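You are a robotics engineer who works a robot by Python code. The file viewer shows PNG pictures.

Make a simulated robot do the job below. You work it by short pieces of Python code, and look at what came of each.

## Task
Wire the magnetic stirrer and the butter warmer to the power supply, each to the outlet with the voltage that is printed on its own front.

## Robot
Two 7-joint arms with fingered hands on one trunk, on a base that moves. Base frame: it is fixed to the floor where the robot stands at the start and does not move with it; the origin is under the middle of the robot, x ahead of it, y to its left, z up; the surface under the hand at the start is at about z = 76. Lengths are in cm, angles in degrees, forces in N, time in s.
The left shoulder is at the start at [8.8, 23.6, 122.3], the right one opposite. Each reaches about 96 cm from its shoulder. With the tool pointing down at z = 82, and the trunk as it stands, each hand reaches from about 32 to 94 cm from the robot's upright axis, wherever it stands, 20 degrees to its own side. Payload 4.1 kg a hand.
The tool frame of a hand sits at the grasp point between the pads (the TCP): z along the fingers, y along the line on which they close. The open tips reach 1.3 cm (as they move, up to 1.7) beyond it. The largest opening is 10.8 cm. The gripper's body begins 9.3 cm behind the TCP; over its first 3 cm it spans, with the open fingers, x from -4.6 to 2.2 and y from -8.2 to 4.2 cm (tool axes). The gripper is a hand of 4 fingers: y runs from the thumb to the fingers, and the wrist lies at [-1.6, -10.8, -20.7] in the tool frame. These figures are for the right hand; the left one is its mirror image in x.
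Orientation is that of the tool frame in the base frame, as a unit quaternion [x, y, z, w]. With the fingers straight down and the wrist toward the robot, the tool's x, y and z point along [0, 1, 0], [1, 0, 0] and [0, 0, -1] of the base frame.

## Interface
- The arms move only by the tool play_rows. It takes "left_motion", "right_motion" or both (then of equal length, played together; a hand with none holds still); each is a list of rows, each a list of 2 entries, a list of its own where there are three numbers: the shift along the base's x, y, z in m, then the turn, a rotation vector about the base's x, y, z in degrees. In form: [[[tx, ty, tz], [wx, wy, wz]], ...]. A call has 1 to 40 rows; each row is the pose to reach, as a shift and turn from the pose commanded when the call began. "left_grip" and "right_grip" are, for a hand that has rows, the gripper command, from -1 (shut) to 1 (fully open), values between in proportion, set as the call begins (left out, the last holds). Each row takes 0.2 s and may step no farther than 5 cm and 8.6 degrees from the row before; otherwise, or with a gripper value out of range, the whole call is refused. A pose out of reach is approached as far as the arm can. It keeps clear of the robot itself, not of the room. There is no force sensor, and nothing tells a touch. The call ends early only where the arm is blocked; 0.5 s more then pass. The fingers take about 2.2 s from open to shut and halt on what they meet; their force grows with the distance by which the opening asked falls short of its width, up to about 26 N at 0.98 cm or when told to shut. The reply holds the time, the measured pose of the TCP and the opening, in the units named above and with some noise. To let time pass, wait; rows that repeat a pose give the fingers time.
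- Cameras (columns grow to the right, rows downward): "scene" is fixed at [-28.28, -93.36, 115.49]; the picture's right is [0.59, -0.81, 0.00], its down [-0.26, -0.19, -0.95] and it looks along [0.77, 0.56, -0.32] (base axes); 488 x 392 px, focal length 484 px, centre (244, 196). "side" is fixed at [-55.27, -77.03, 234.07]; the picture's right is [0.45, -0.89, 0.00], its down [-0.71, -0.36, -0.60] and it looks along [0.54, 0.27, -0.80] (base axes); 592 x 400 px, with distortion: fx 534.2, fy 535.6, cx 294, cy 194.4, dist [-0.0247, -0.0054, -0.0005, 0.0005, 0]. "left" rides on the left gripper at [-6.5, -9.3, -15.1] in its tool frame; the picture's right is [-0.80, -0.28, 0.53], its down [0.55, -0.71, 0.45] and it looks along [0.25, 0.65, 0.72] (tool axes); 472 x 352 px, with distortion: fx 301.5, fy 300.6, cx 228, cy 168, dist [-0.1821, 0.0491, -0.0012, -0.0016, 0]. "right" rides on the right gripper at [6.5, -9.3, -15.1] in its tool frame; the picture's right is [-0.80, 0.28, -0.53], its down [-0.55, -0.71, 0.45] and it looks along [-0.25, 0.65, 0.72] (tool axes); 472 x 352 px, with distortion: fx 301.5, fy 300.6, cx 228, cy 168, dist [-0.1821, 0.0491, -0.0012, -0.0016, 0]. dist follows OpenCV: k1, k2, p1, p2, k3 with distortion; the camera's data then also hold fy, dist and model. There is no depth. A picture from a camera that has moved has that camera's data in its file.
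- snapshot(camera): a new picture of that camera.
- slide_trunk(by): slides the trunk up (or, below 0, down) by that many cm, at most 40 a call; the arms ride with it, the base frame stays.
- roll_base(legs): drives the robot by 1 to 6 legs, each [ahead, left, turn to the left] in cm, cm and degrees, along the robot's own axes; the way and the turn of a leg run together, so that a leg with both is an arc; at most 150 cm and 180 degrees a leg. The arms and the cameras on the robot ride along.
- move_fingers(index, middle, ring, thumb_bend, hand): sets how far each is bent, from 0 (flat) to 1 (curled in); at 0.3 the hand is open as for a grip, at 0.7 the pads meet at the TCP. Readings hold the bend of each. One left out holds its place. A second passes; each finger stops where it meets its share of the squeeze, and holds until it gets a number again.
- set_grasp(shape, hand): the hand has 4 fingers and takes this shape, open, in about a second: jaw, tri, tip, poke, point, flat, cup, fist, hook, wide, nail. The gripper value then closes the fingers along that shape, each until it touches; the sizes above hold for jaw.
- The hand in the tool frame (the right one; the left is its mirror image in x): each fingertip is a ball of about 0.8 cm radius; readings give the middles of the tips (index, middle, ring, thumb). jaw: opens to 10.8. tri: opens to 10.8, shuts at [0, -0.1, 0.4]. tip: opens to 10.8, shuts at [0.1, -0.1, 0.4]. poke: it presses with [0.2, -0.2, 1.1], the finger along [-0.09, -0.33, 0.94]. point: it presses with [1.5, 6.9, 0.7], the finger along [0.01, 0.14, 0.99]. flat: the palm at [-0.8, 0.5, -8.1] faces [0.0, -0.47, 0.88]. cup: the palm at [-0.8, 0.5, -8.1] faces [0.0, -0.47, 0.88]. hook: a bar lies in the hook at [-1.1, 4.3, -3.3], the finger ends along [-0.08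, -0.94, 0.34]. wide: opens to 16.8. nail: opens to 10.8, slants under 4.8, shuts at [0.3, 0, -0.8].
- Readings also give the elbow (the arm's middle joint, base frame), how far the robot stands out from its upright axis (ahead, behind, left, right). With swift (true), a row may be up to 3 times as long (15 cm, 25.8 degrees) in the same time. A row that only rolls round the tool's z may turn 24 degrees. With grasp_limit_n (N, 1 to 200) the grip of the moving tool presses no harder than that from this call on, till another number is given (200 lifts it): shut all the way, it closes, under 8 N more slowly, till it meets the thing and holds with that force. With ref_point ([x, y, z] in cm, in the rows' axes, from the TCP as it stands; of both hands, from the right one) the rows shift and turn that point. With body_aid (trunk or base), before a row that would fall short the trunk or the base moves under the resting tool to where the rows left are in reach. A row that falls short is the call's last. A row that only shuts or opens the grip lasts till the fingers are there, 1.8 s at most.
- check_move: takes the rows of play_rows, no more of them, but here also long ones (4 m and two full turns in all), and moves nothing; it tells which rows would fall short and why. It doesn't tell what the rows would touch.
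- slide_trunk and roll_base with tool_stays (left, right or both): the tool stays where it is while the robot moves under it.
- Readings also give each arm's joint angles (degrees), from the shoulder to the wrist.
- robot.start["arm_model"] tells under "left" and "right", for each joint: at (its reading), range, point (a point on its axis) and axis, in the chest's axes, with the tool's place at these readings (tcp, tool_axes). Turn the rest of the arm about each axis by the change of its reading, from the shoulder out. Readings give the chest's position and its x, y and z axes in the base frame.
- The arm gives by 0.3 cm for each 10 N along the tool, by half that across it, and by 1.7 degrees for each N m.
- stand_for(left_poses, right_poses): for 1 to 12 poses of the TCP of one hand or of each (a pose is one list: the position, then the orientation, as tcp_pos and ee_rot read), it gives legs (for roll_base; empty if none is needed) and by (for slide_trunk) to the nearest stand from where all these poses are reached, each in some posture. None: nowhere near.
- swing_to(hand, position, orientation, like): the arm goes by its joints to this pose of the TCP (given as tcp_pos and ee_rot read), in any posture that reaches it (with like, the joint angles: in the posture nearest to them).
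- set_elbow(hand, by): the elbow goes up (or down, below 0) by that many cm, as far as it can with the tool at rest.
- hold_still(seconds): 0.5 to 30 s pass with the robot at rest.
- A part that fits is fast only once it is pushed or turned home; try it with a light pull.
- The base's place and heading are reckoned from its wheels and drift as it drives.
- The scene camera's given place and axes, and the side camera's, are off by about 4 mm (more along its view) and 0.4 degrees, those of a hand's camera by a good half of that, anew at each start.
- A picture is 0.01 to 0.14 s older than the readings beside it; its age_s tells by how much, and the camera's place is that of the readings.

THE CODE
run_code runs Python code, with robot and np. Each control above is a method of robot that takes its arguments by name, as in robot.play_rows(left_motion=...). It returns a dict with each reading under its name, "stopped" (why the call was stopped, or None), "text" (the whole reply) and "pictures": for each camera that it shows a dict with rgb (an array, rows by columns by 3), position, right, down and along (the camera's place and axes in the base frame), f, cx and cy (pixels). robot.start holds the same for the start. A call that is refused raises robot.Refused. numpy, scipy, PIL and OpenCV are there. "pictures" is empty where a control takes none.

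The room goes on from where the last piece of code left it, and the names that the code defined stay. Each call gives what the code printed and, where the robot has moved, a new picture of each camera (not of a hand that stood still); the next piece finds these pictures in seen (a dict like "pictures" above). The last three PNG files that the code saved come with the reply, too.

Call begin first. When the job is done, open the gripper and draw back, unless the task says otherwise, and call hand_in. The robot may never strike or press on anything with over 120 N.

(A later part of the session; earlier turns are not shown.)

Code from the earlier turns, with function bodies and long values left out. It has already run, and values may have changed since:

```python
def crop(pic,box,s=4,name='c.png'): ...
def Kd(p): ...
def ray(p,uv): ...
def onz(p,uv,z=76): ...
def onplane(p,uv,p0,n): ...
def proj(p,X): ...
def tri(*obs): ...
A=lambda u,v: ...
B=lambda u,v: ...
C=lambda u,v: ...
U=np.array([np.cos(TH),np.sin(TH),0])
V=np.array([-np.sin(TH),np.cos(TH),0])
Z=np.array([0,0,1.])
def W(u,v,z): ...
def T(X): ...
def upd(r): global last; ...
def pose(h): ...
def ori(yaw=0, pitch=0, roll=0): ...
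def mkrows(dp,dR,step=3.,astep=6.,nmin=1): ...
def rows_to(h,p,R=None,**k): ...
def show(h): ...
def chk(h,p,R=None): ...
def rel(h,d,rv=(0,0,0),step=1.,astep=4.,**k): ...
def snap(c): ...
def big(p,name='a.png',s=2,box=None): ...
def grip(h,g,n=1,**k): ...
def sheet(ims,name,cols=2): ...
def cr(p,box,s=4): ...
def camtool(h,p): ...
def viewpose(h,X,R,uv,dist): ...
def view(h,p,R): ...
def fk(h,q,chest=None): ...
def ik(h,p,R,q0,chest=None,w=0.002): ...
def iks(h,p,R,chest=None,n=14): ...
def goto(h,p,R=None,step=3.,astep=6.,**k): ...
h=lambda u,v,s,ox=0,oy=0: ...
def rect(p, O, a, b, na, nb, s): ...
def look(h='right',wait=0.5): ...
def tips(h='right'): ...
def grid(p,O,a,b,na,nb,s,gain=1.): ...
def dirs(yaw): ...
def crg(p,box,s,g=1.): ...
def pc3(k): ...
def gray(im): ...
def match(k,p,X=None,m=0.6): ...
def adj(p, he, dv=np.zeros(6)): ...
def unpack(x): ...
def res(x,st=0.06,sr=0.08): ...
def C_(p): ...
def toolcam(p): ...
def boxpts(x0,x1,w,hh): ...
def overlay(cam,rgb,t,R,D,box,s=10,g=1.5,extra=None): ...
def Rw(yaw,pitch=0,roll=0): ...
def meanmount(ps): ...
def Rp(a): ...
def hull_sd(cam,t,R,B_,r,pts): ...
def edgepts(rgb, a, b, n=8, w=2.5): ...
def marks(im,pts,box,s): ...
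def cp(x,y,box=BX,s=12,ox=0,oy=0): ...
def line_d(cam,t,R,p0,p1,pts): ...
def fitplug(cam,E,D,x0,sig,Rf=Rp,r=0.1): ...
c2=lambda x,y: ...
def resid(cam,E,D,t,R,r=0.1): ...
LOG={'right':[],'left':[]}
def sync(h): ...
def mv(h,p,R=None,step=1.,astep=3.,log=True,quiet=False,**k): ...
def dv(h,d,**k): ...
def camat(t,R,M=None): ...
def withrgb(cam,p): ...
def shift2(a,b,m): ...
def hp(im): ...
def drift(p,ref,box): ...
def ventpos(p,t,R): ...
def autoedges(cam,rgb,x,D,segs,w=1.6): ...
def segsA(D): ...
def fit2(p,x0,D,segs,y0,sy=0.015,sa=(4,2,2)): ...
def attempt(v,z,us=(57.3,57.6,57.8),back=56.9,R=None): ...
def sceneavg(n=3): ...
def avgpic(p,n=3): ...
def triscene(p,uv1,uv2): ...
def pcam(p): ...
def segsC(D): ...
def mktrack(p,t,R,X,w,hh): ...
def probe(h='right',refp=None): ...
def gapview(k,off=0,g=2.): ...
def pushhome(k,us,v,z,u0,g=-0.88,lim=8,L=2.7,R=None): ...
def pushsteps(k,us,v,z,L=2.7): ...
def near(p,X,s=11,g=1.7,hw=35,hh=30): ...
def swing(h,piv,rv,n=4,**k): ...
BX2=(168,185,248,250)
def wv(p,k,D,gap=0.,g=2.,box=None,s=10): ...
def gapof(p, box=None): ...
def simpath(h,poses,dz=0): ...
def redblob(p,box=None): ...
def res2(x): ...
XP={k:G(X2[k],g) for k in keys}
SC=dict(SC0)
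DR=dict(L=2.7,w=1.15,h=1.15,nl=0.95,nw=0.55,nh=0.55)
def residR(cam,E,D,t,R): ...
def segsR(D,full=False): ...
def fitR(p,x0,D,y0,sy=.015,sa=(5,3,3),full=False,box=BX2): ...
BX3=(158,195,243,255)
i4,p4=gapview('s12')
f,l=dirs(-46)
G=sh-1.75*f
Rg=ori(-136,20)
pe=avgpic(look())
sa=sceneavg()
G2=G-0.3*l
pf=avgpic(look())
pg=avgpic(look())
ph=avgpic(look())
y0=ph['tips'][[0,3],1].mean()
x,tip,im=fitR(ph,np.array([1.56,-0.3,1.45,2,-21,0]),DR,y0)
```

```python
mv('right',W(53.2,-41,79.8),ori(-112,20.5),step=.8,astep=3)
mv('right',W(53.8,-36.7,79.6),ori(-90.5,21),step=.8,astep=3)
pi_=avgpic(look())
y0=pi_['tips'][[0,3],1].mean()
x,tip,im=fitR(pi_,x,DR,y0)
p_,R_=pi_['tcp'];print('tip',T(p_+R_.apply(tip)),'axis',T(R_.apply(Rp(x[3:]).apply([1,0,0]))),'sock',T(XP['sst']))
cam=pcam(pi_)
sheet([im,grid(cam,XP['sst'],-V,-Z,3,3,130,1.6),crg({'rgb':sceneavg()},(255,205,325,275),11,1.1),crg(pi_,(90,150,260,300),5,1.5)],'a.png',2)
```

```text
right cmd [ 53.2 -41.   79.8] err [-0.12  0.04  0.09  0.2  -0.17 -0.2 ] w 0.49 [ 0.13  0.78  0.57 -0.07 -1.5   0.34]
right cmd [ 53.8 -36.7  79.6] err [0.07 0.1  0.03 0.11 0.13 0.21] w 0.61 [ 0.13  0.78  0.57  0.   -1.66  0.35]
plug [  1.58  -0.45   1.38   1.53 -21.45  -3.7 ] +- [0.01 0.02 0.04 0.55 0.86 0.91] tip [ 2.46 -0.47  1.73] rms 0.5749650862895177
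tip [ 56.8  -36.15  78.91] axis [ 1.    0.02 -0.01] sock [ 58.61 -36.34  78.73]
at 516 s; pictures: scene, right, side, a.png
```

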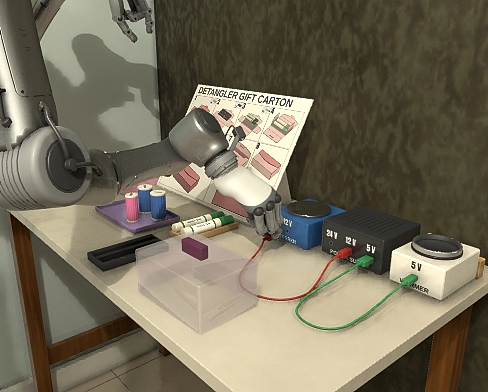

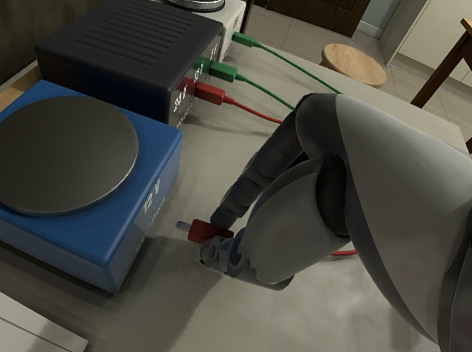

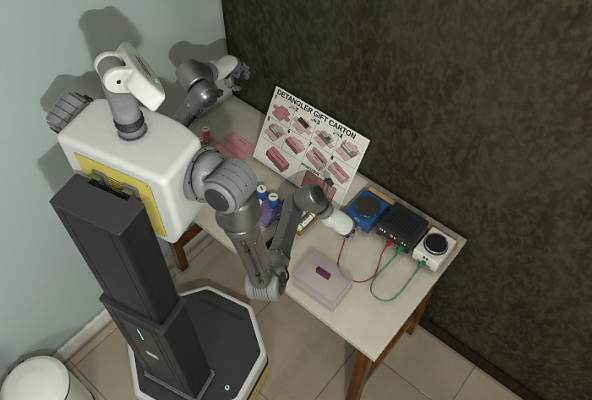

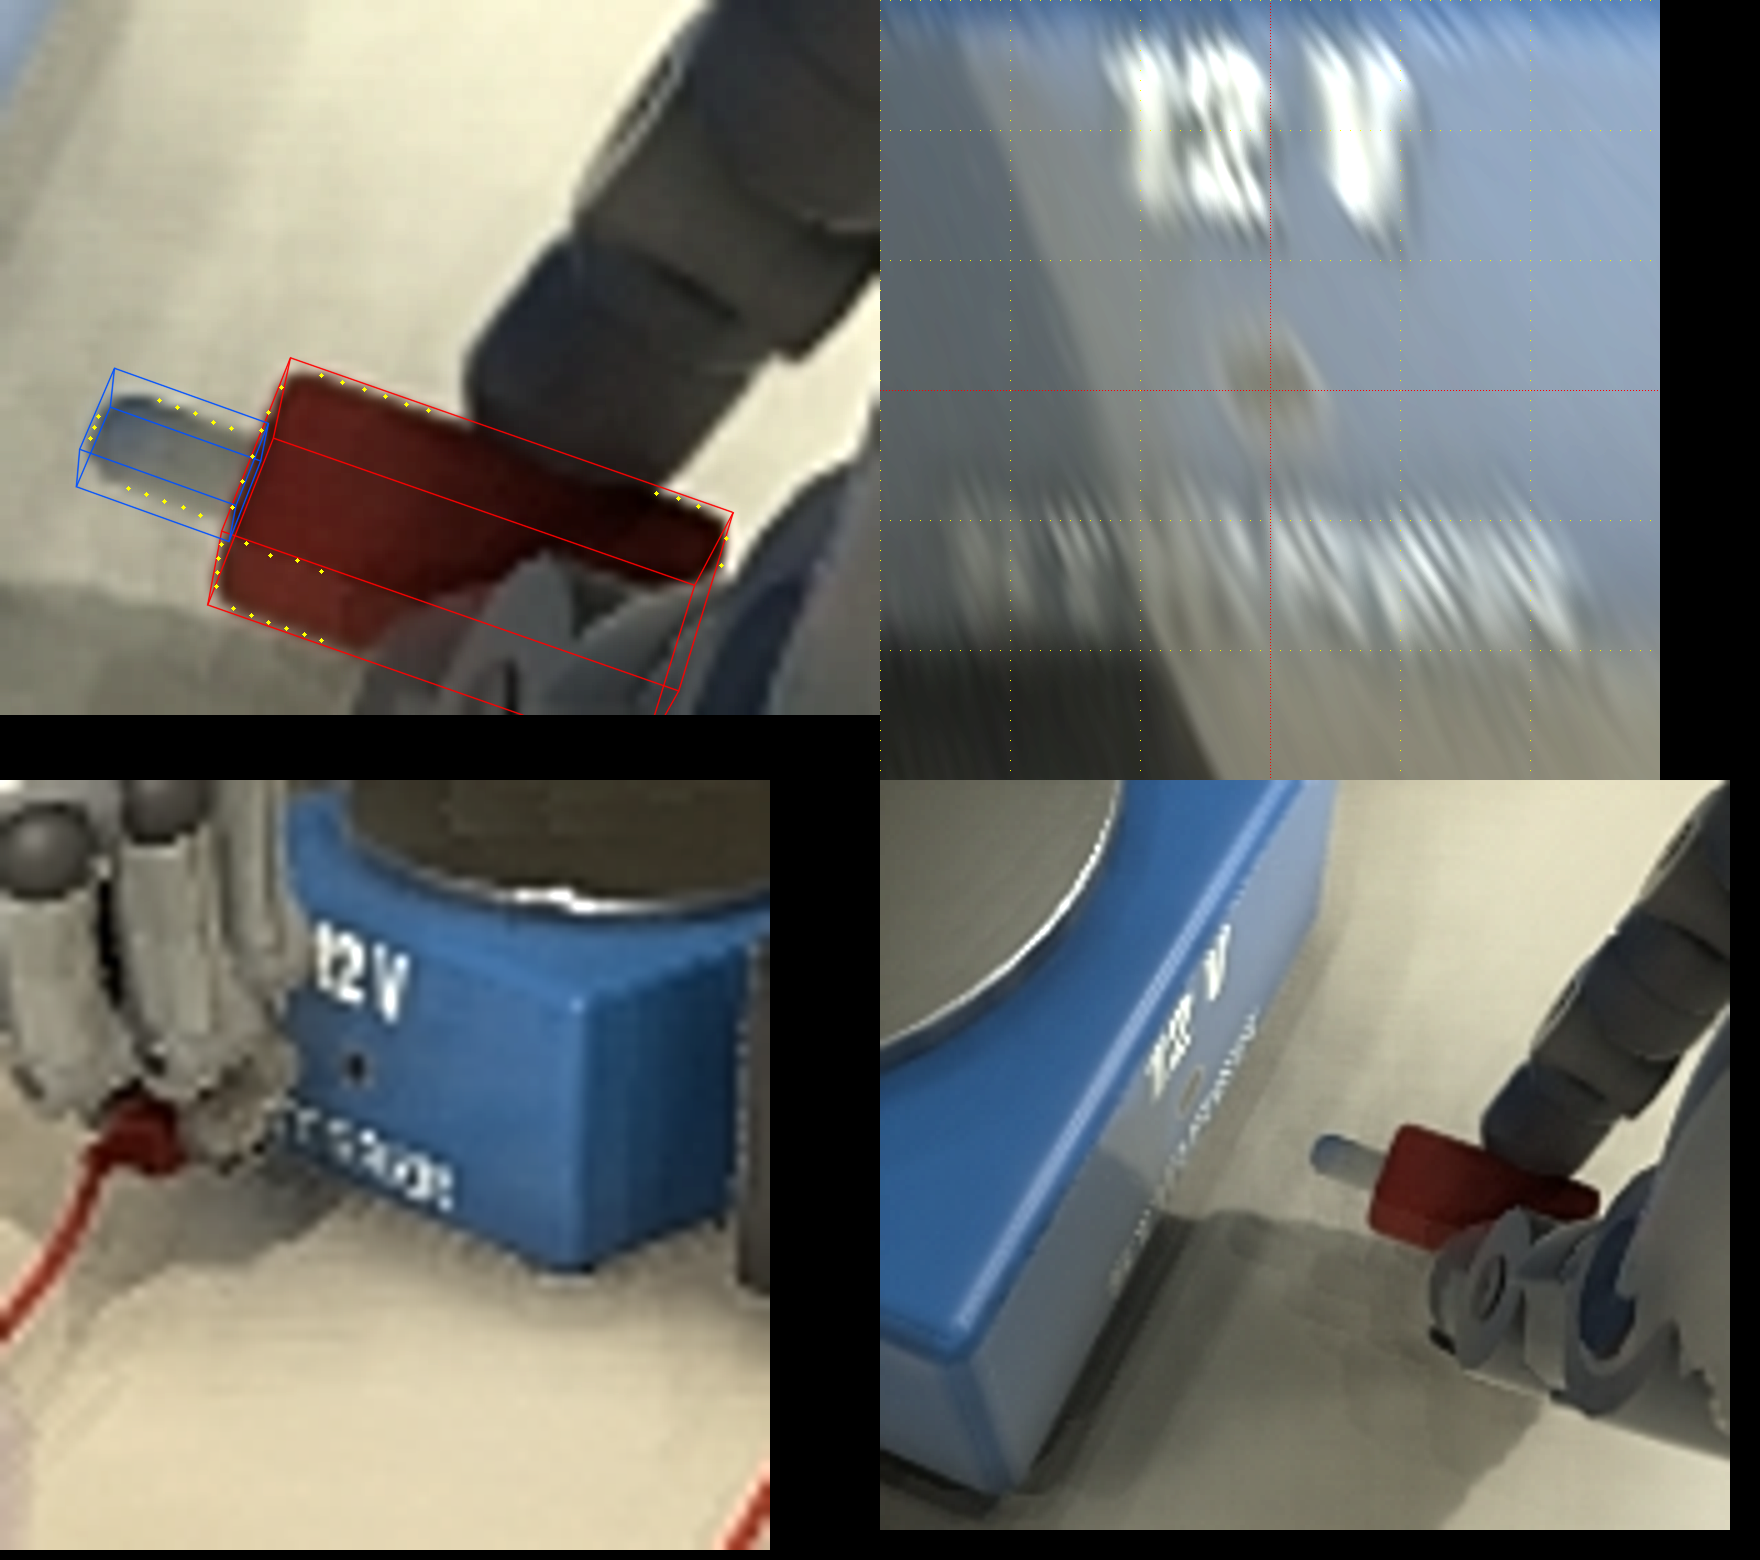

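```python
p_,R_=ph['tcp']
for xx in (np.array([1.54,-0.38,1.49,0.53,-22.19,0.54]),x):
    mid=xx[:3]+Rp(xx[3:]).apply([0.5,0,0])
    print(proj(SC,p_+R_.apply(mid)), 'seen ~ (314.95,251.1)')
# on-table frames
for q in (pf,pg):
    for yy in (-0.2,-0.3,-0.4,-0.5):
        xx,tt,im=fitR(q,np.array([1.58,yy,1.4,1,-20,0]),DR,yy)
        p_,R_=q['tcp'];print('   centre z',T(p_+R_.apply(xx[:3]+Rp(xx[3:]).apply([-1.0,0,0]))))
grip('right',-1,3,grasp_limit_n=24)
pj=avgpic(look())
print(pj['tips'])
x2,tip2,im=fitR(pj,x,DR,-0.4)
sheet([im,crg(pi_,BX2,11,1.7),crg(pj,BX2,11,1.7),crg(p4,BX2,11,1.7)],'a.png',2)
```

```text
[[315.  251.3]] seen ~ (314.95,251.1)
[[315.   250.52]] seen ~ (314.95,251.1)
plug [  1.49  -0.14   1.31  -1.9  -22.06   0.61] +- [0.02 0.02 0.04 0.65 1.01 1.39] tip [ 2.37 -0.11  1.67] rms 1.2851735476570252
   centre z [ 54.65 -45.8   76.64]
plug [  1.44  -0.3    1.33  -0.15 -26.38  12.85] +- [0.02 0.02 0.04 0.68 1.05 1.86] tip [ 2.29 -0.3   1.75] rms 1.8467688420485198
   centre z [ 54.73 -45.69  76.69]
plug [  1.54  -0.48   1.02   2.91 -20.79  13.58] +- [0.02 0.03 0.04 0.74 1.27 1.66] tip [ 2.43 -0.52  1.35] rms 1.8825684056421539
   centre z [ 54.8  -45.59  76.92]
plug [  1.65  -0.6    0.86   3.19 -17.99   8.98] +- [0.01 0.02 0.04 0.68 1.2  1.29] tip [ 2.55 -0.65  1.16] rms 1.6744386055018508
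   centre z [ 54.92 -45.55  77.05]
plug [  1.47   0.01   1.52  -6.88 -22.61 -28.92] +- [0.02 0.02 0.04 0.61 0.9  1.46] tip [2.34 0.12 1.88] rms 2.6718975825384685
   centre z [ 54.63 -45.88  76.46]
plug [  1.47  -0.29   1.67  -0.71 -20.83   6.67] +- [0.02 0.02 0.04 0.65 1.09 1.31] tip [ 2.36 -0.28  2.01] rms 1.1584232713034557
   centre z [ 54.81 -45.77  76.29]
plug [  1.52  -0.38   1.51  -1.08 -21.1    5.54] +- [0.02 0.02 0.04 0.62 1.03 1.3 ] tip [ 2.4  -0.36  1.85] rms 1.0966160623661392
   centre z [ 54.87 -45.7   76.46]
plug [  1.56  -0.45   1.36  -1.55 -21.85   3.96] +- [0.02 0.02 0.04 0.6  0.97 1.27] tip [ 2.44 -0.43  1.72] rms 1.0902733501238304
   centre z [ 54.92 -45.63  76.63]
right w 0.47 [[0.23, 0.81, 0.49], [-1.0, -0.23, -6.39], [-2.72, -0.48, -7.11], [-0.03, -1.57, 0.29]] [0.68, 1.0, 1.0, 0.66]
[[ 0.23  0.81  0.49]
 [-1.   -0.23 -6.39]
 [-2.72 -0.48 -7.11]
 [-0.03 -1.57  0.29]]
plug [  1.67  -0.57   1.31   5.97 -21.55  -3.32] +- [0.01 0.02 0.04 0.52 0.87 0.85] tip [ 2.54 -0.67  1.66] rms 0.4992045387517215
at 518 s; pictures: scene, side, a.png
```

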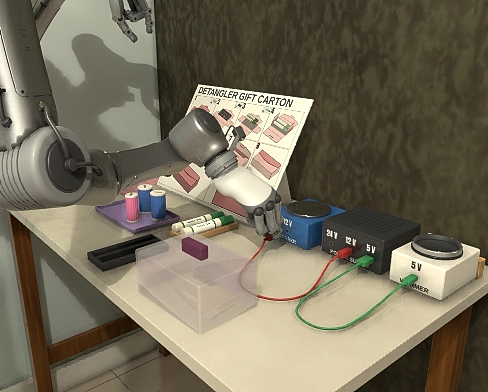

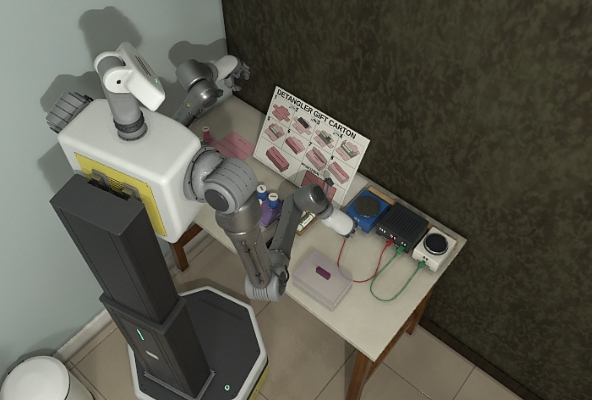

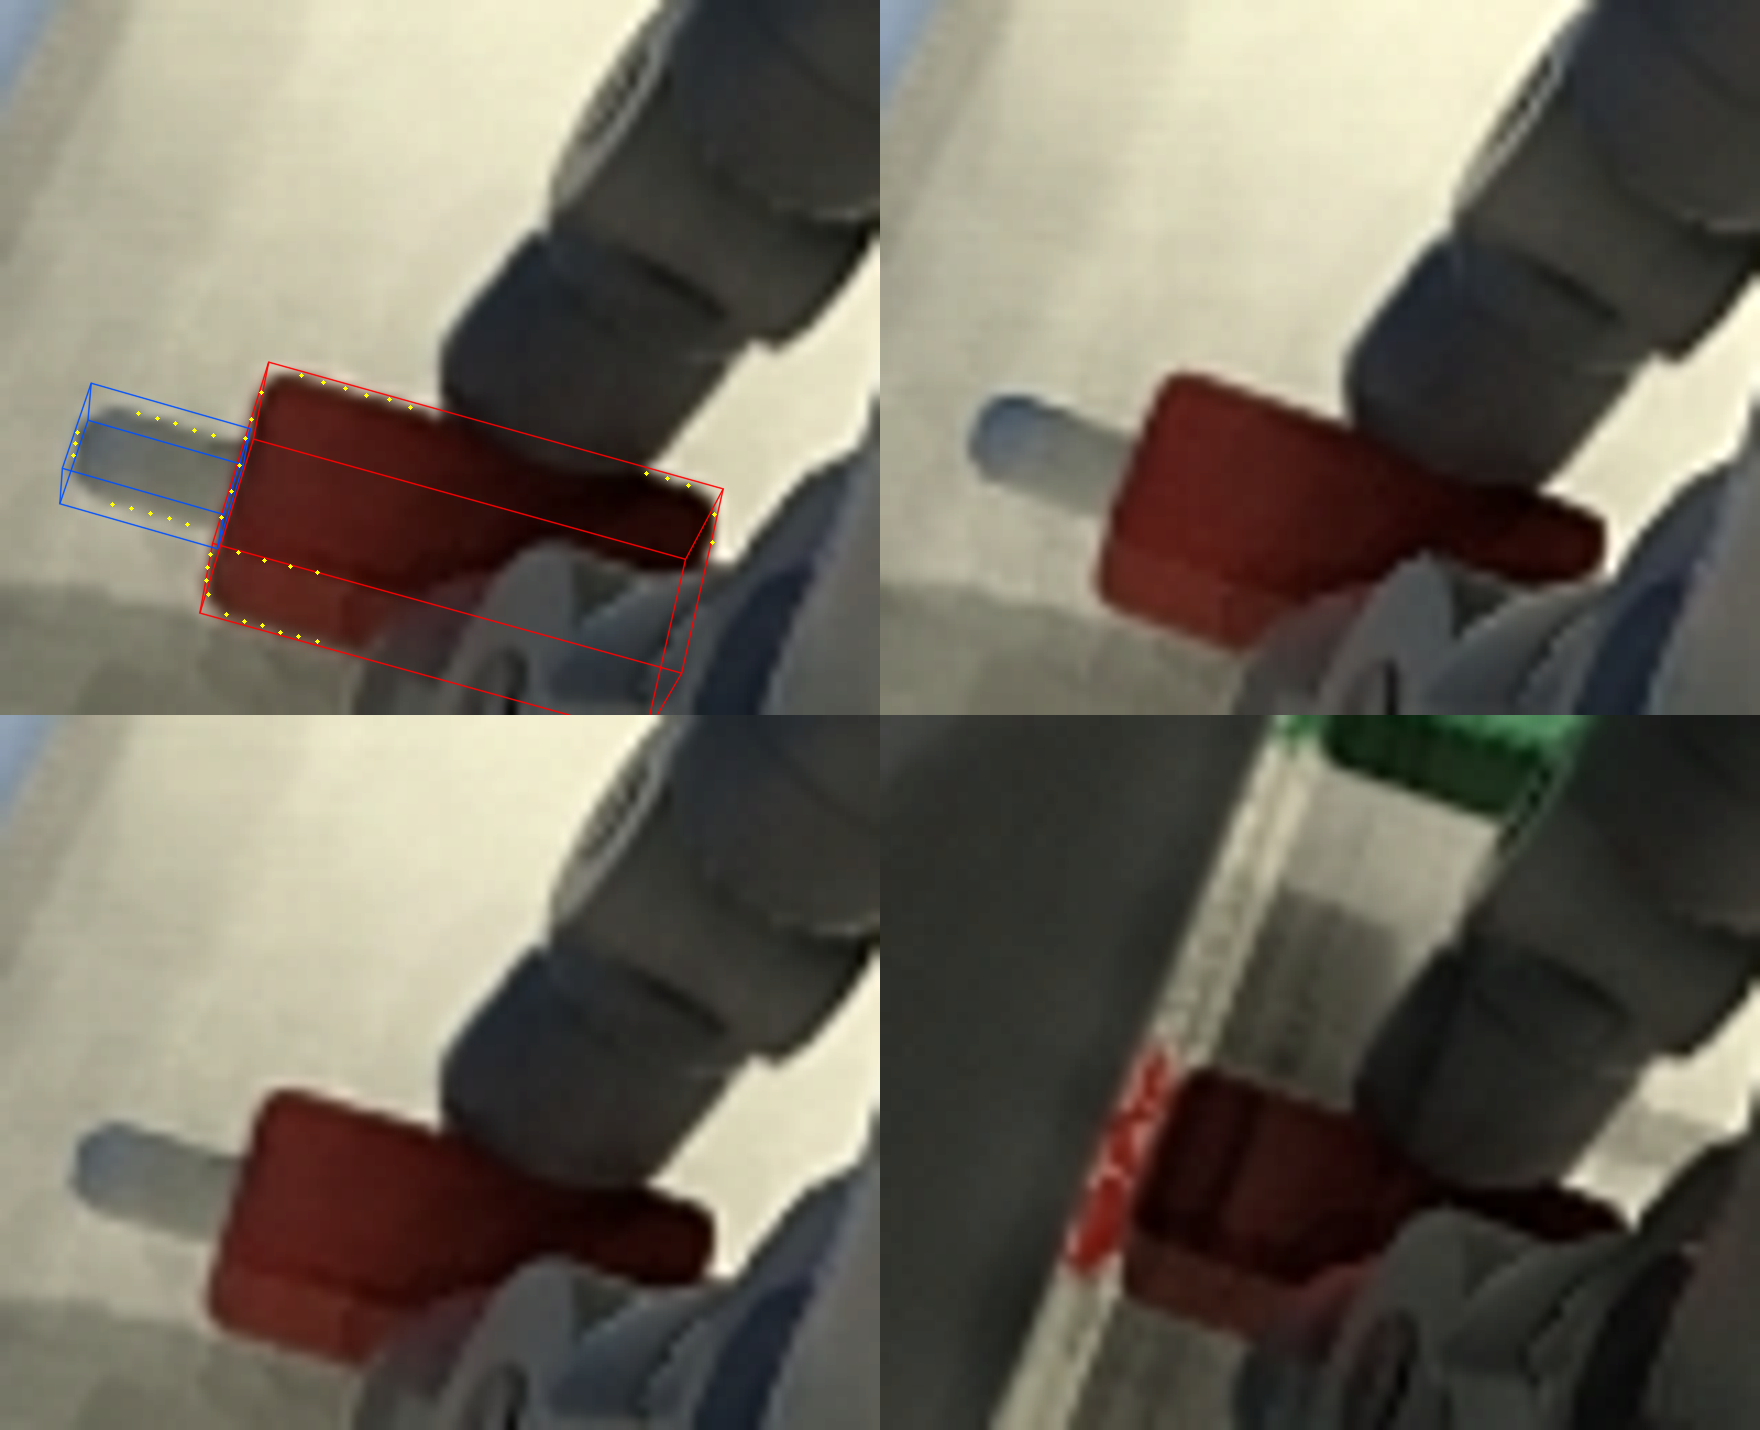

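```python
def state(x0,y0=-0.38):
    q=avgpic(look())
    xx,tt,im=fitR(q,x0,DR,y0)
    p_,R_=q['tcp'];tp=p_+R_.apply(tt)+Z*0.05
    print('tcp',T(p_),'tip-sock',T(tp-XP['sst']),'axis',T(R_.apply(Rp(xx[3:]).apply([1,0,0]))),q['tips'][[0,3]].ravel())
    return q,xx,tt,im
x2,tip2,im=fitR(pj,x2,DR,-0.38)
Rn=ori(-96,21.3)
tgt=XP['sst']-U*0.65-Rn.apply(tip2)-Z*0.05
print(T(tgt))
mv('right',tgt-U*0.5,Rn,step=.5,astep=2)
mv('right',tgt,Rn,step=.3)
q,x3,tip3,im=state(x2)
cam=pcam(q)
sheet([im,grid(cam,XP['sst'],-V,-U,2.5,3,120,1.6),grid(cam,XP['sst'],-V,-Z,3,3,120,1.6),crg({'rgb':sceneavg()},(255,205,325,275),11,1.1)],'a.png',2)
```

```text
plug [  1.66  -0.56   1.34   6.04 -21.47  -3.12] +- [0.01 0.02 0.04 0.52 0.86 0.88] tip [ 2.54 -0.65  1.68] rms 0.5234105152556631
[ 54.94 -36.67  79.32]
right cmd [ 54.44 -36.67  79.32] err [ 0.15  0.26 -0.06  0.13  0.17  0.17] w 0.47 [ 0.23  0.81  0.49 -0.03 -1.57  0.29]
right cmd [ 54.94 -36.67  79.32] err [ 0.09  0.16 -0.02  0.13  0.28  0.17] w 0.47 [ 0.23  0.81  0.49 -0.03 -1.57  0.29]
plug [  1.66  -0.56   1.34   5.97 -21.58  -2.81] +- [0.01 0.02 0.04 0.53 0.88 0.9 ] tip [ 2.53 -0.65  1.69] rms 0.6141702424191976
tcp [ 55.06 -36.49  79.28] tip-sock [-0.53  0.19 -0.07] axis [ 1.   -0.   -0.01] [ 0.23  0.81  0.49 -0.03 -1.57  0.29]
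at 520 s; pictures: scene, right, side, a.png
```

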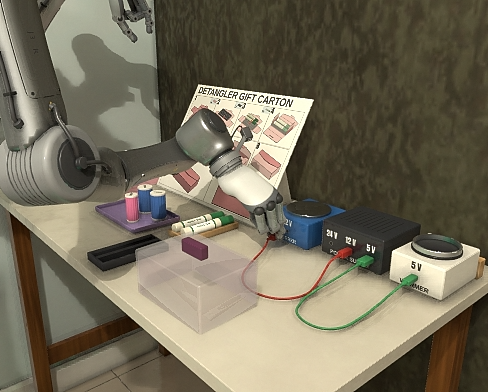

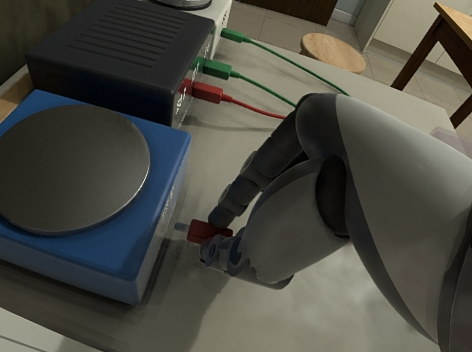

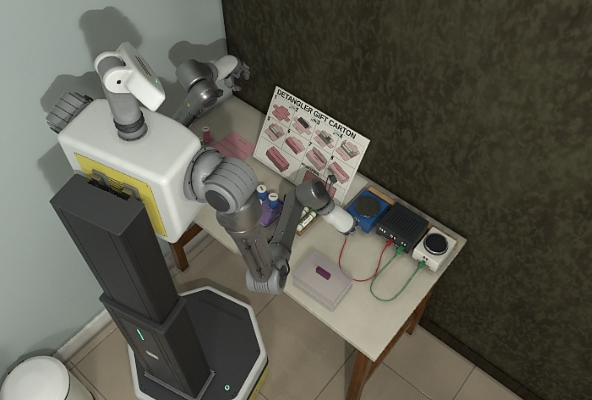

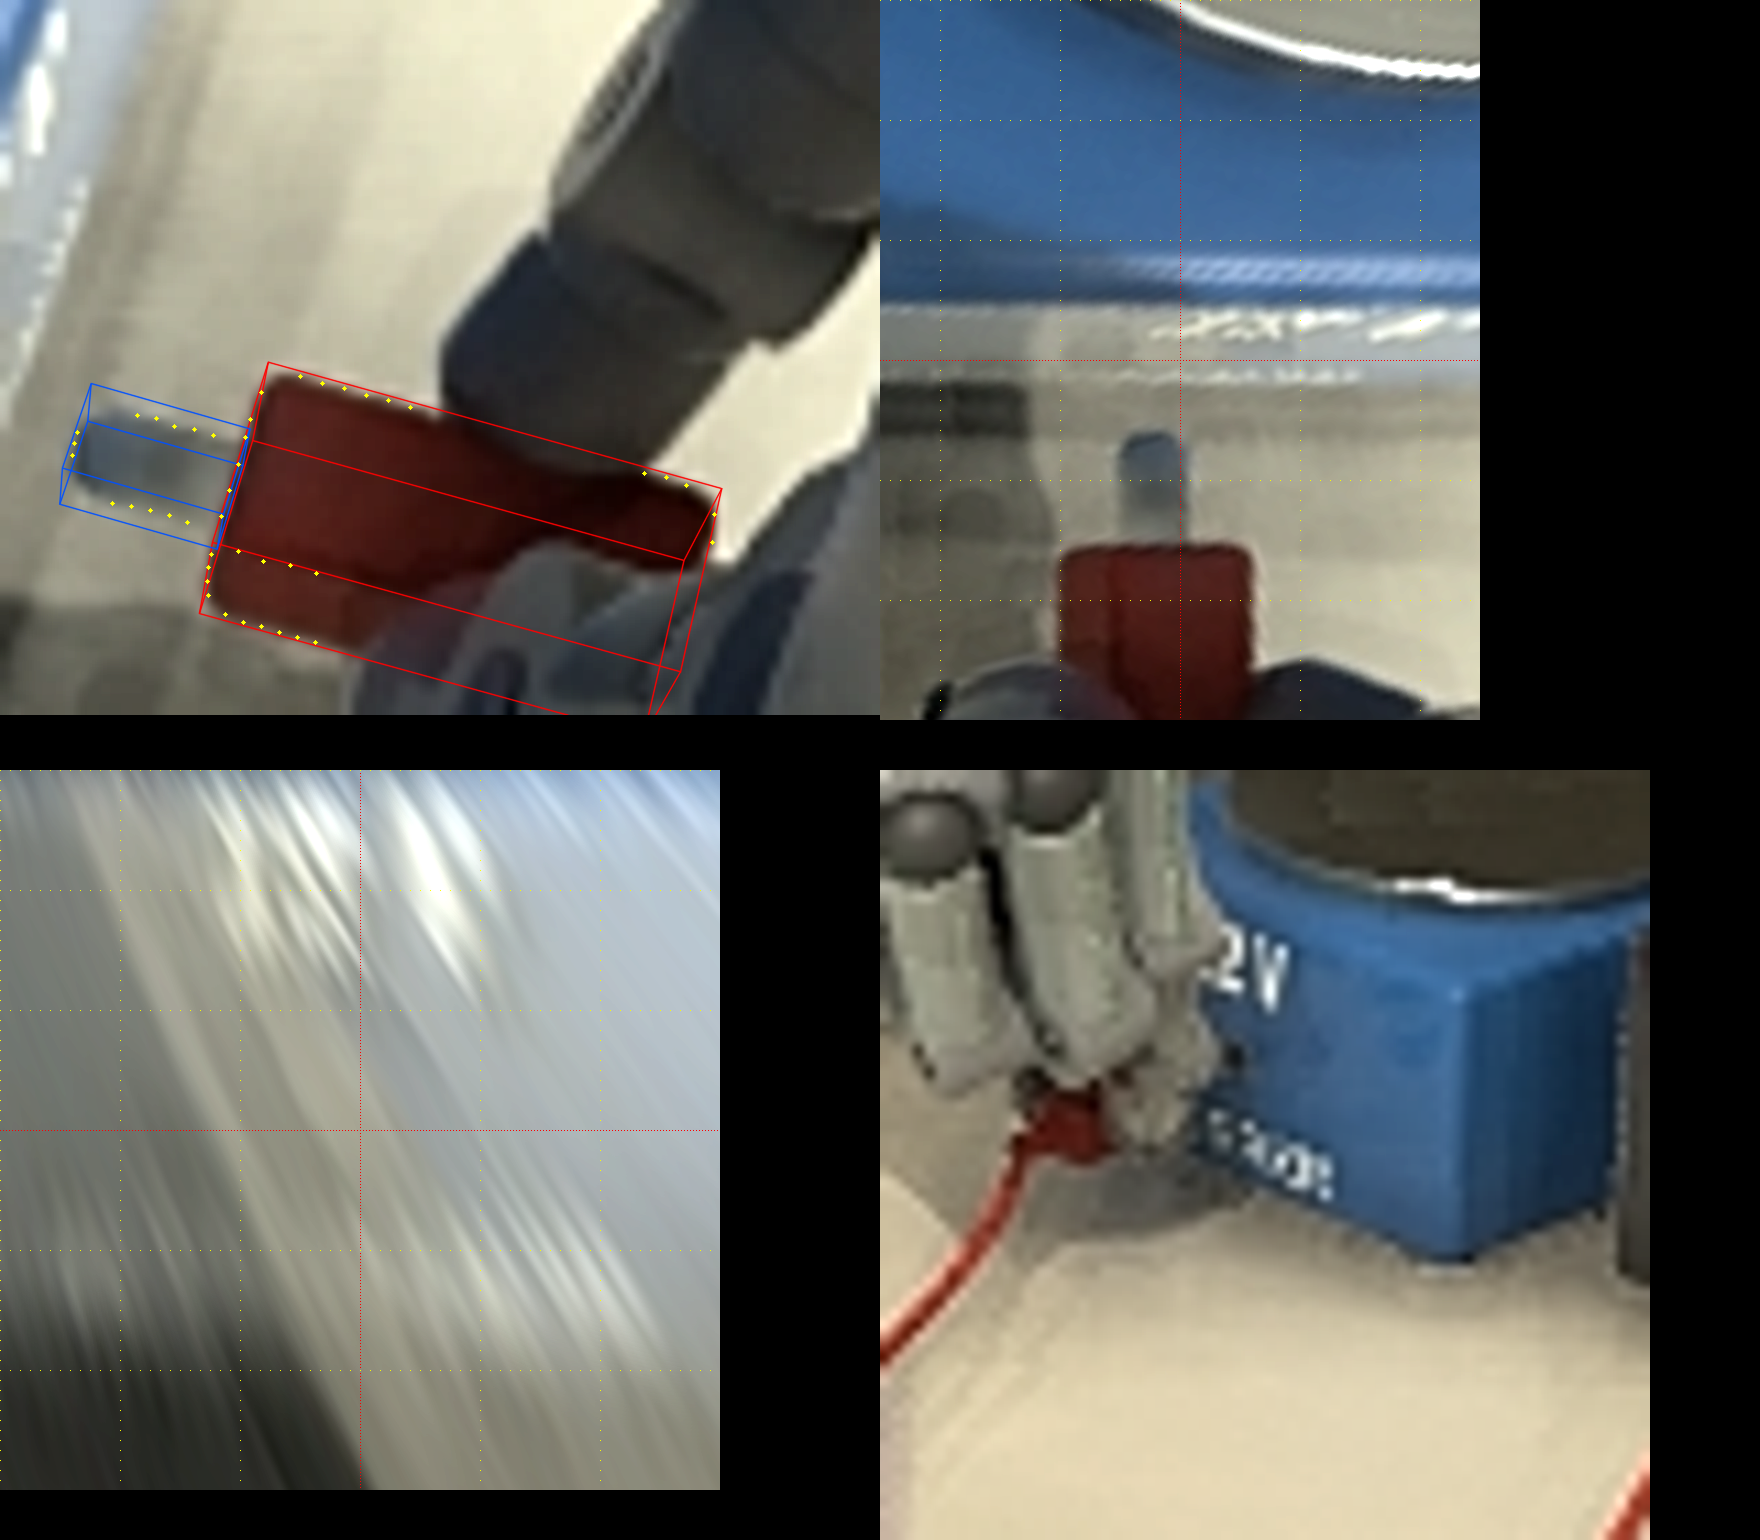

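```python
dv('right',(0.25,-0.17,0.06))
q,x3,tip3,im=state(x3)
cam=pcam(q)
sheet([im,grid(cam,XP['sst'],-V,-U,2.5,3,120,1.6)],'a.png',2)
```

```text
right cmd [ 55.19 -36.84  79.38] err [ 0.04  0.28 -0.    0.13  0.28  0.17] w 0.47 [ 0.23  0.81  0.49 -0.03 -1.57  0.29]
plug [  1.65  -0.56   1.34   6.   -21.68  -2.87] +- [0.01 0.02 0.04 0.52 0.86 0.88] tip [ 2.53 -0.65  1.7 ] rms 0.6512777620398589
tcp [ 55.22 -36.57  79.39] tip-sock [-0.37  0.12  0.04] axis [ 1.   -0.   -0.01] [ 0.23  0.81  0.49 -0.03 -1.57  0.29]
at 521 s; pictures: scene, side, a.png
```

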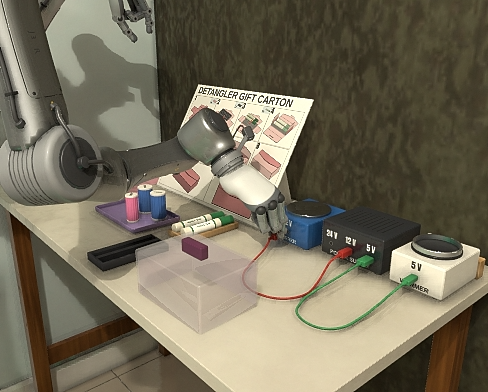

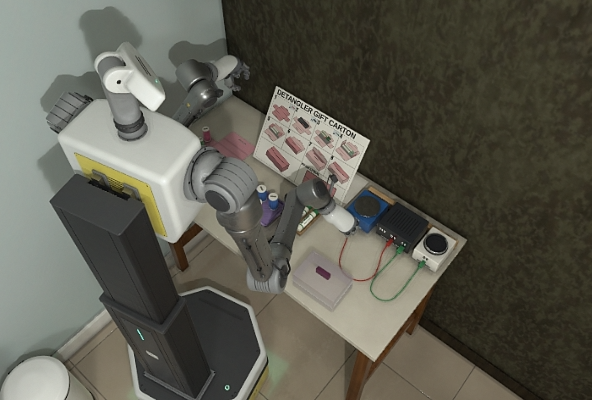

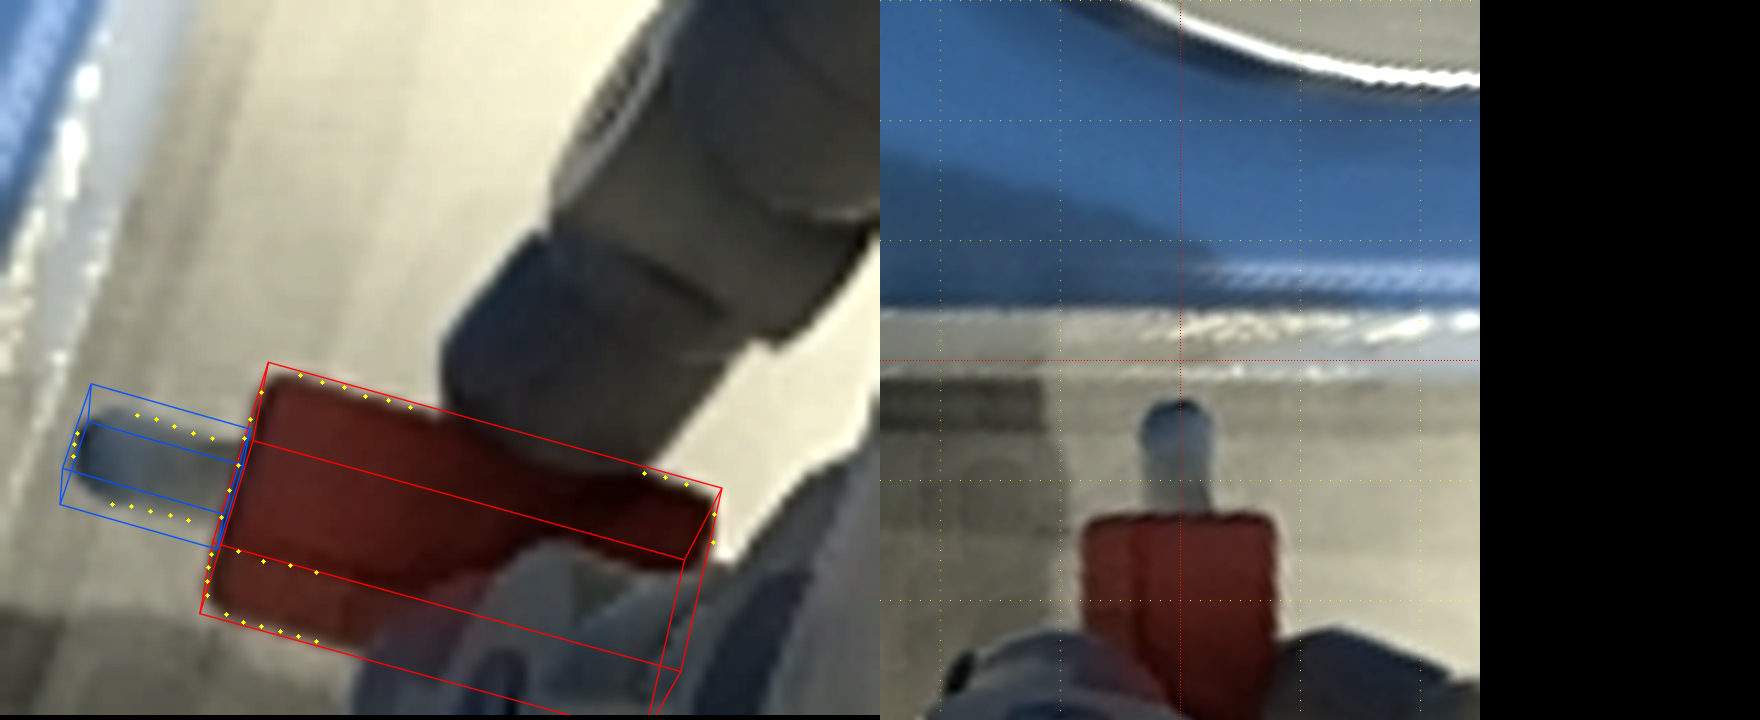

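```python
ims=[]
for k,d in enumerate([(0.25,-0.06,0),(0.25,0,0),(0.2,0,0)]):
    dv('right',d)
    q=avgpic(look());print(T(q['tcp'][0]))
    ims+=[crg(q,BX3,8,1.8),grid(pcam(q),XP['sst'],-V,-U,2.5,2,120,1.6)]
    if LOG['right'][-1][0]<-0.2: break
sheet(ims,'a.png',2)
```

```text
right cmd [ 55.44 -36.9   79.38] err [ 0.01  0.25 -0.01  0.13  0.28  0.17] w 0.47 [ 0.23  0.81  0.49 -0.03 -1.57  0.29]
[ 55.44 -36.64  79.38]
right cmd [ 55.69 -36.9   79.38] err [-0.    0.24  0.05  0.13  0.28  0.17] w 0.47 [ 0.23  0.81  0.49 -0.03 -1.57  0.29]
[ 55.68 -36.66  79.43]
right cmd [ 55.89 -36.9   79.38] err [0.04 0.18 0.07 0.11 0.28 0.28] w 0.5 [ 0.08  0.64  0.41 -0.03 -1.57  0.29]
[ 55.93 -36.72  79.41]
at 525 s; pictures: scene, right, side, a.png
```

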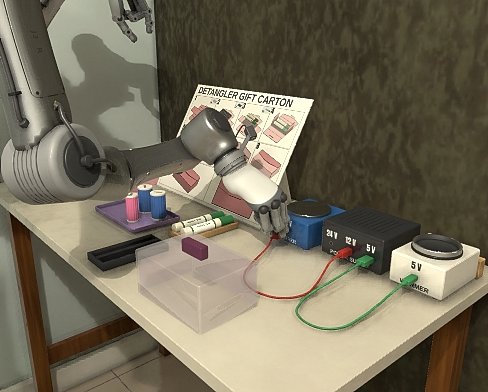

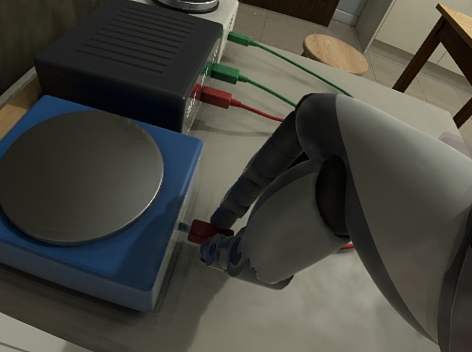

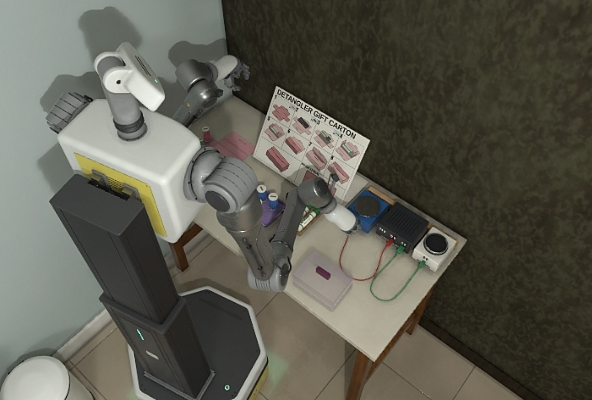

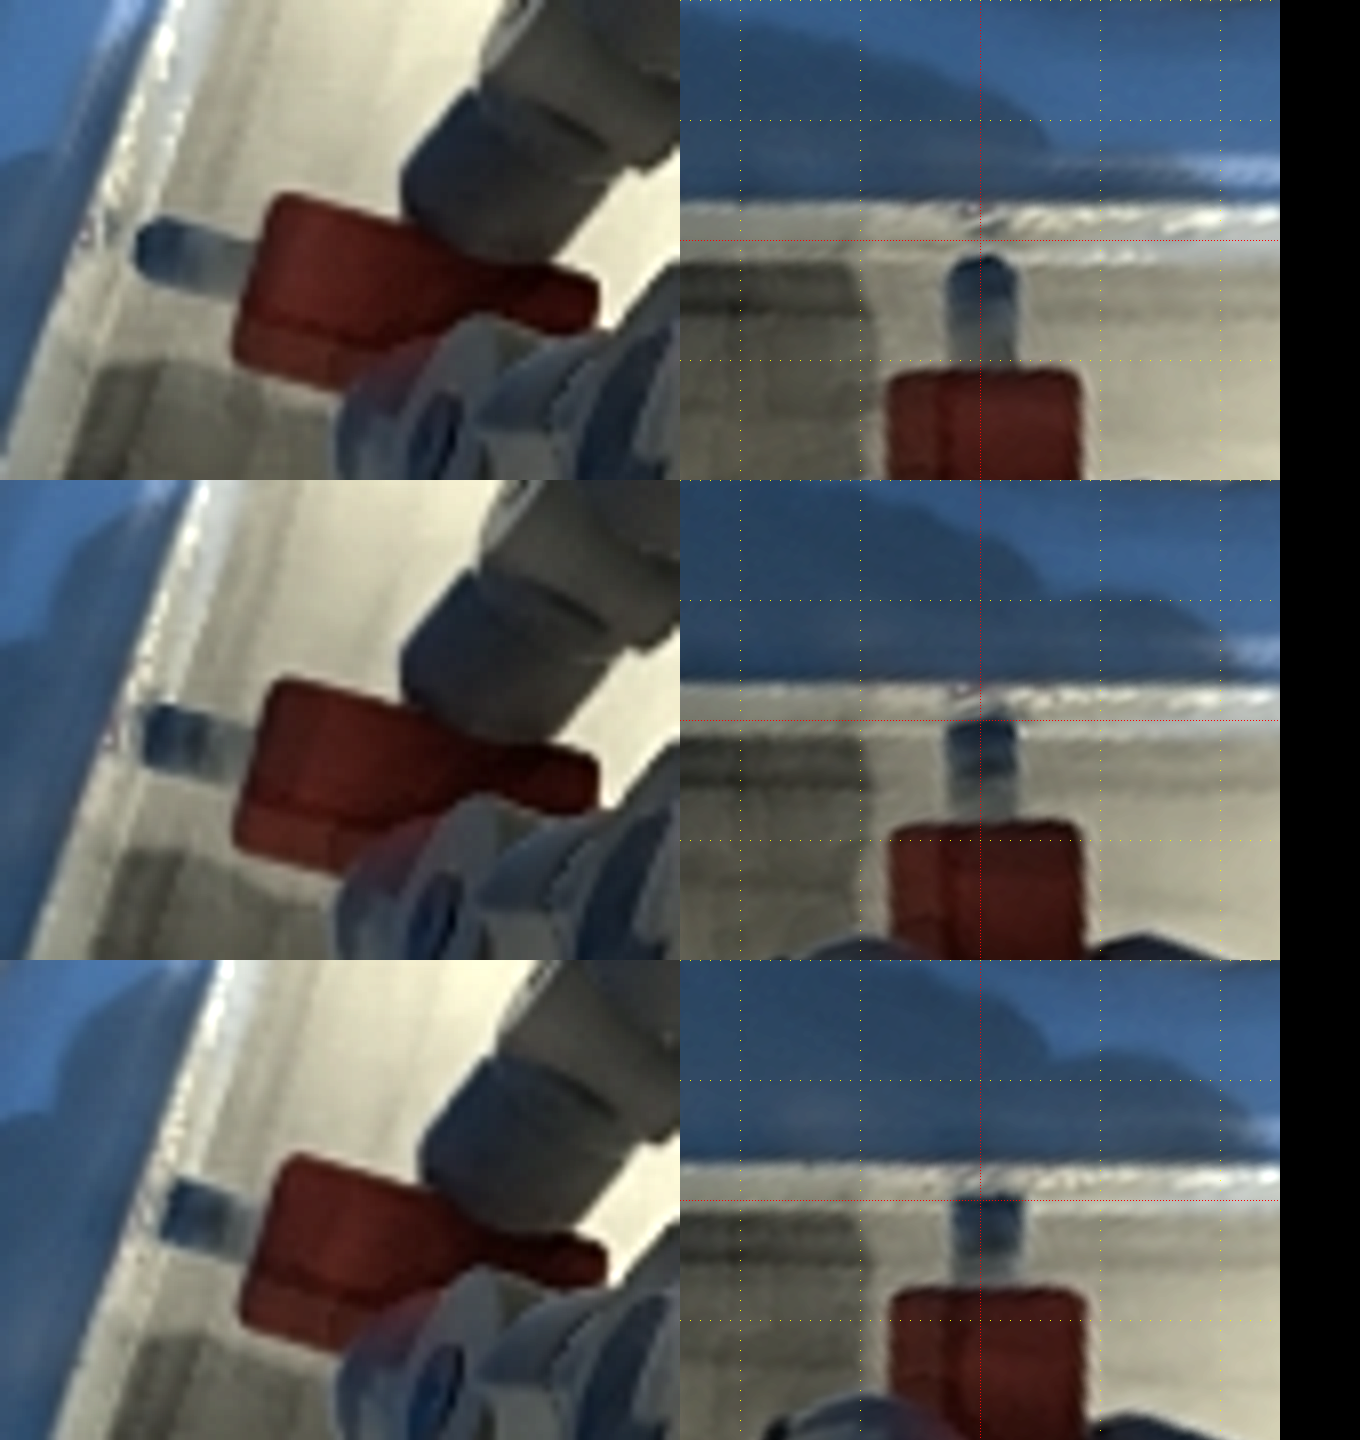

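```python
ims=[]
for k,d in enumerate([(0.15,0,0),(0.15,0,0)]):
    dv('right',d)
    q=avgpic(look());print(T(q['tcp'][0]))
    ims+=[crg(q,BX3,8,1.8),grid(pcam(q),XP['sst'],-V,-U,2.5,2,120,1.6)]
    if LOG['right'][-1][0]<-0.2: break
sheet(ims,'a.png',2)
```

```text
right cmd [ 56.04 -36.9   79.38] err [-0.08  0.13  0.01  0.11  0.28  0.28] w 0.37 [ 0.15  0.72  0.46  0.   -1.38  0.31]
[ 55.96 -36.78  79.4 ]
right cmd [ 56.19 -36.9   79.38] err [-0.14  0.25  0.14  0.23  0.4   0.19] w 0.37 [ 0.15  0.72  0.46  0.   -1.38  0.31]
[ 56.05 -36.65  79.52]
at 527 s; pictures: scene, side, a.png
```

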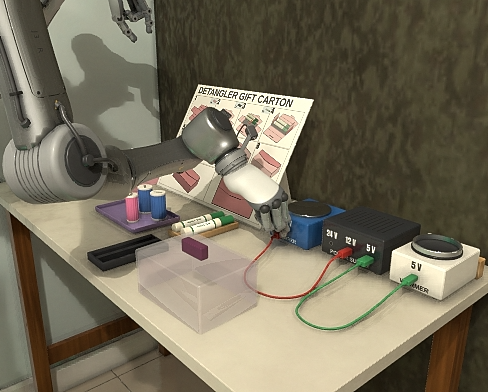

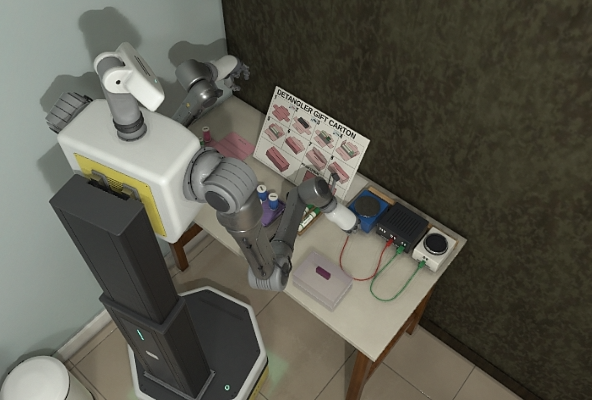

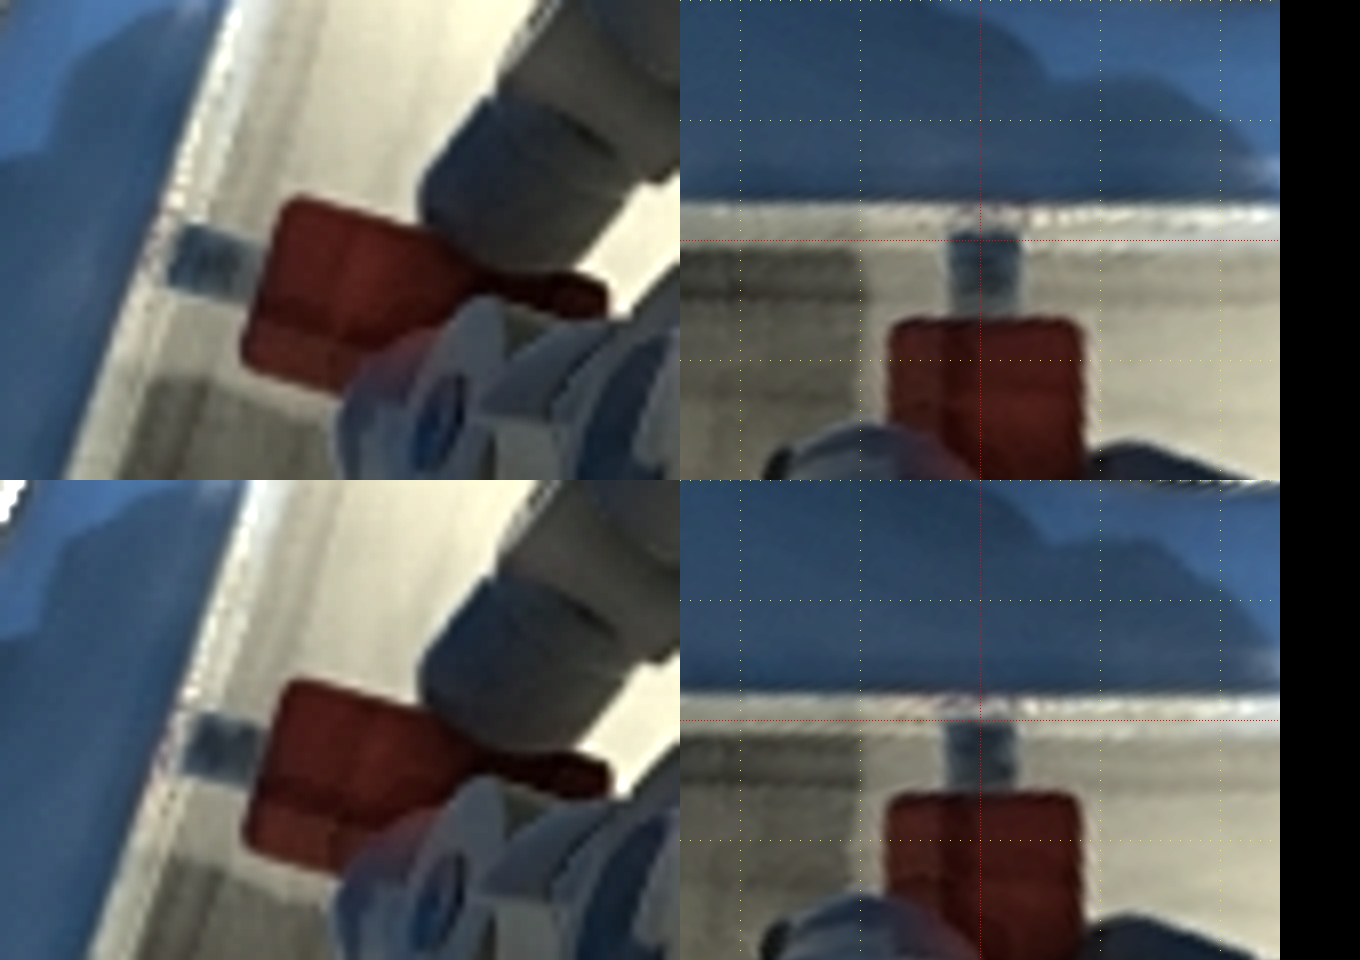

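```python
ims=[]
for k,d in enumerate([(0.2,0,0),(0.2,0,0),(0.2,0,0)]):
    dv('right',d)
    q=avgpic(look());print(T(q['tcp'][0]))
    ims+=[crg(q,BX3,8,1.8),grid(pcam(q),XP['sst'],-V,-U,2.5,2,120,1.6)]
    if LOG['right'][-1][0]<-0.5: break
sheet(ims,'a.png',2)
```

```text
right cmd [ 56.39 -36.9   79.38] err [-0.27  0.27  0.01  0.23  0.4   0.19] w 0.37 [ 0.15  0.72  0.46  0.   -1.38  0.31]
[ 56.13 -36.63  79.4 ]
right cmd [ 56.59 -36.9   79.38] err [-0.11  0.2   0.07  0.18  0.04 -0.06] w 0.37 [ 0.15  0.72  0.46  0.   -1.38  0.31]
[ 56.5  -36.71  79.45]
right cmd [ 56.79 -36.9   79.38] err [-0.14  0.17 -0.03  0.15  0.28  0.06] w 0.37 [ 0.15  0.72  0.46  0.   -1.38  0.31]
[ 56.67 -36.72  79.35]
at 530 s; pictures: scene, right, side, a.png
```

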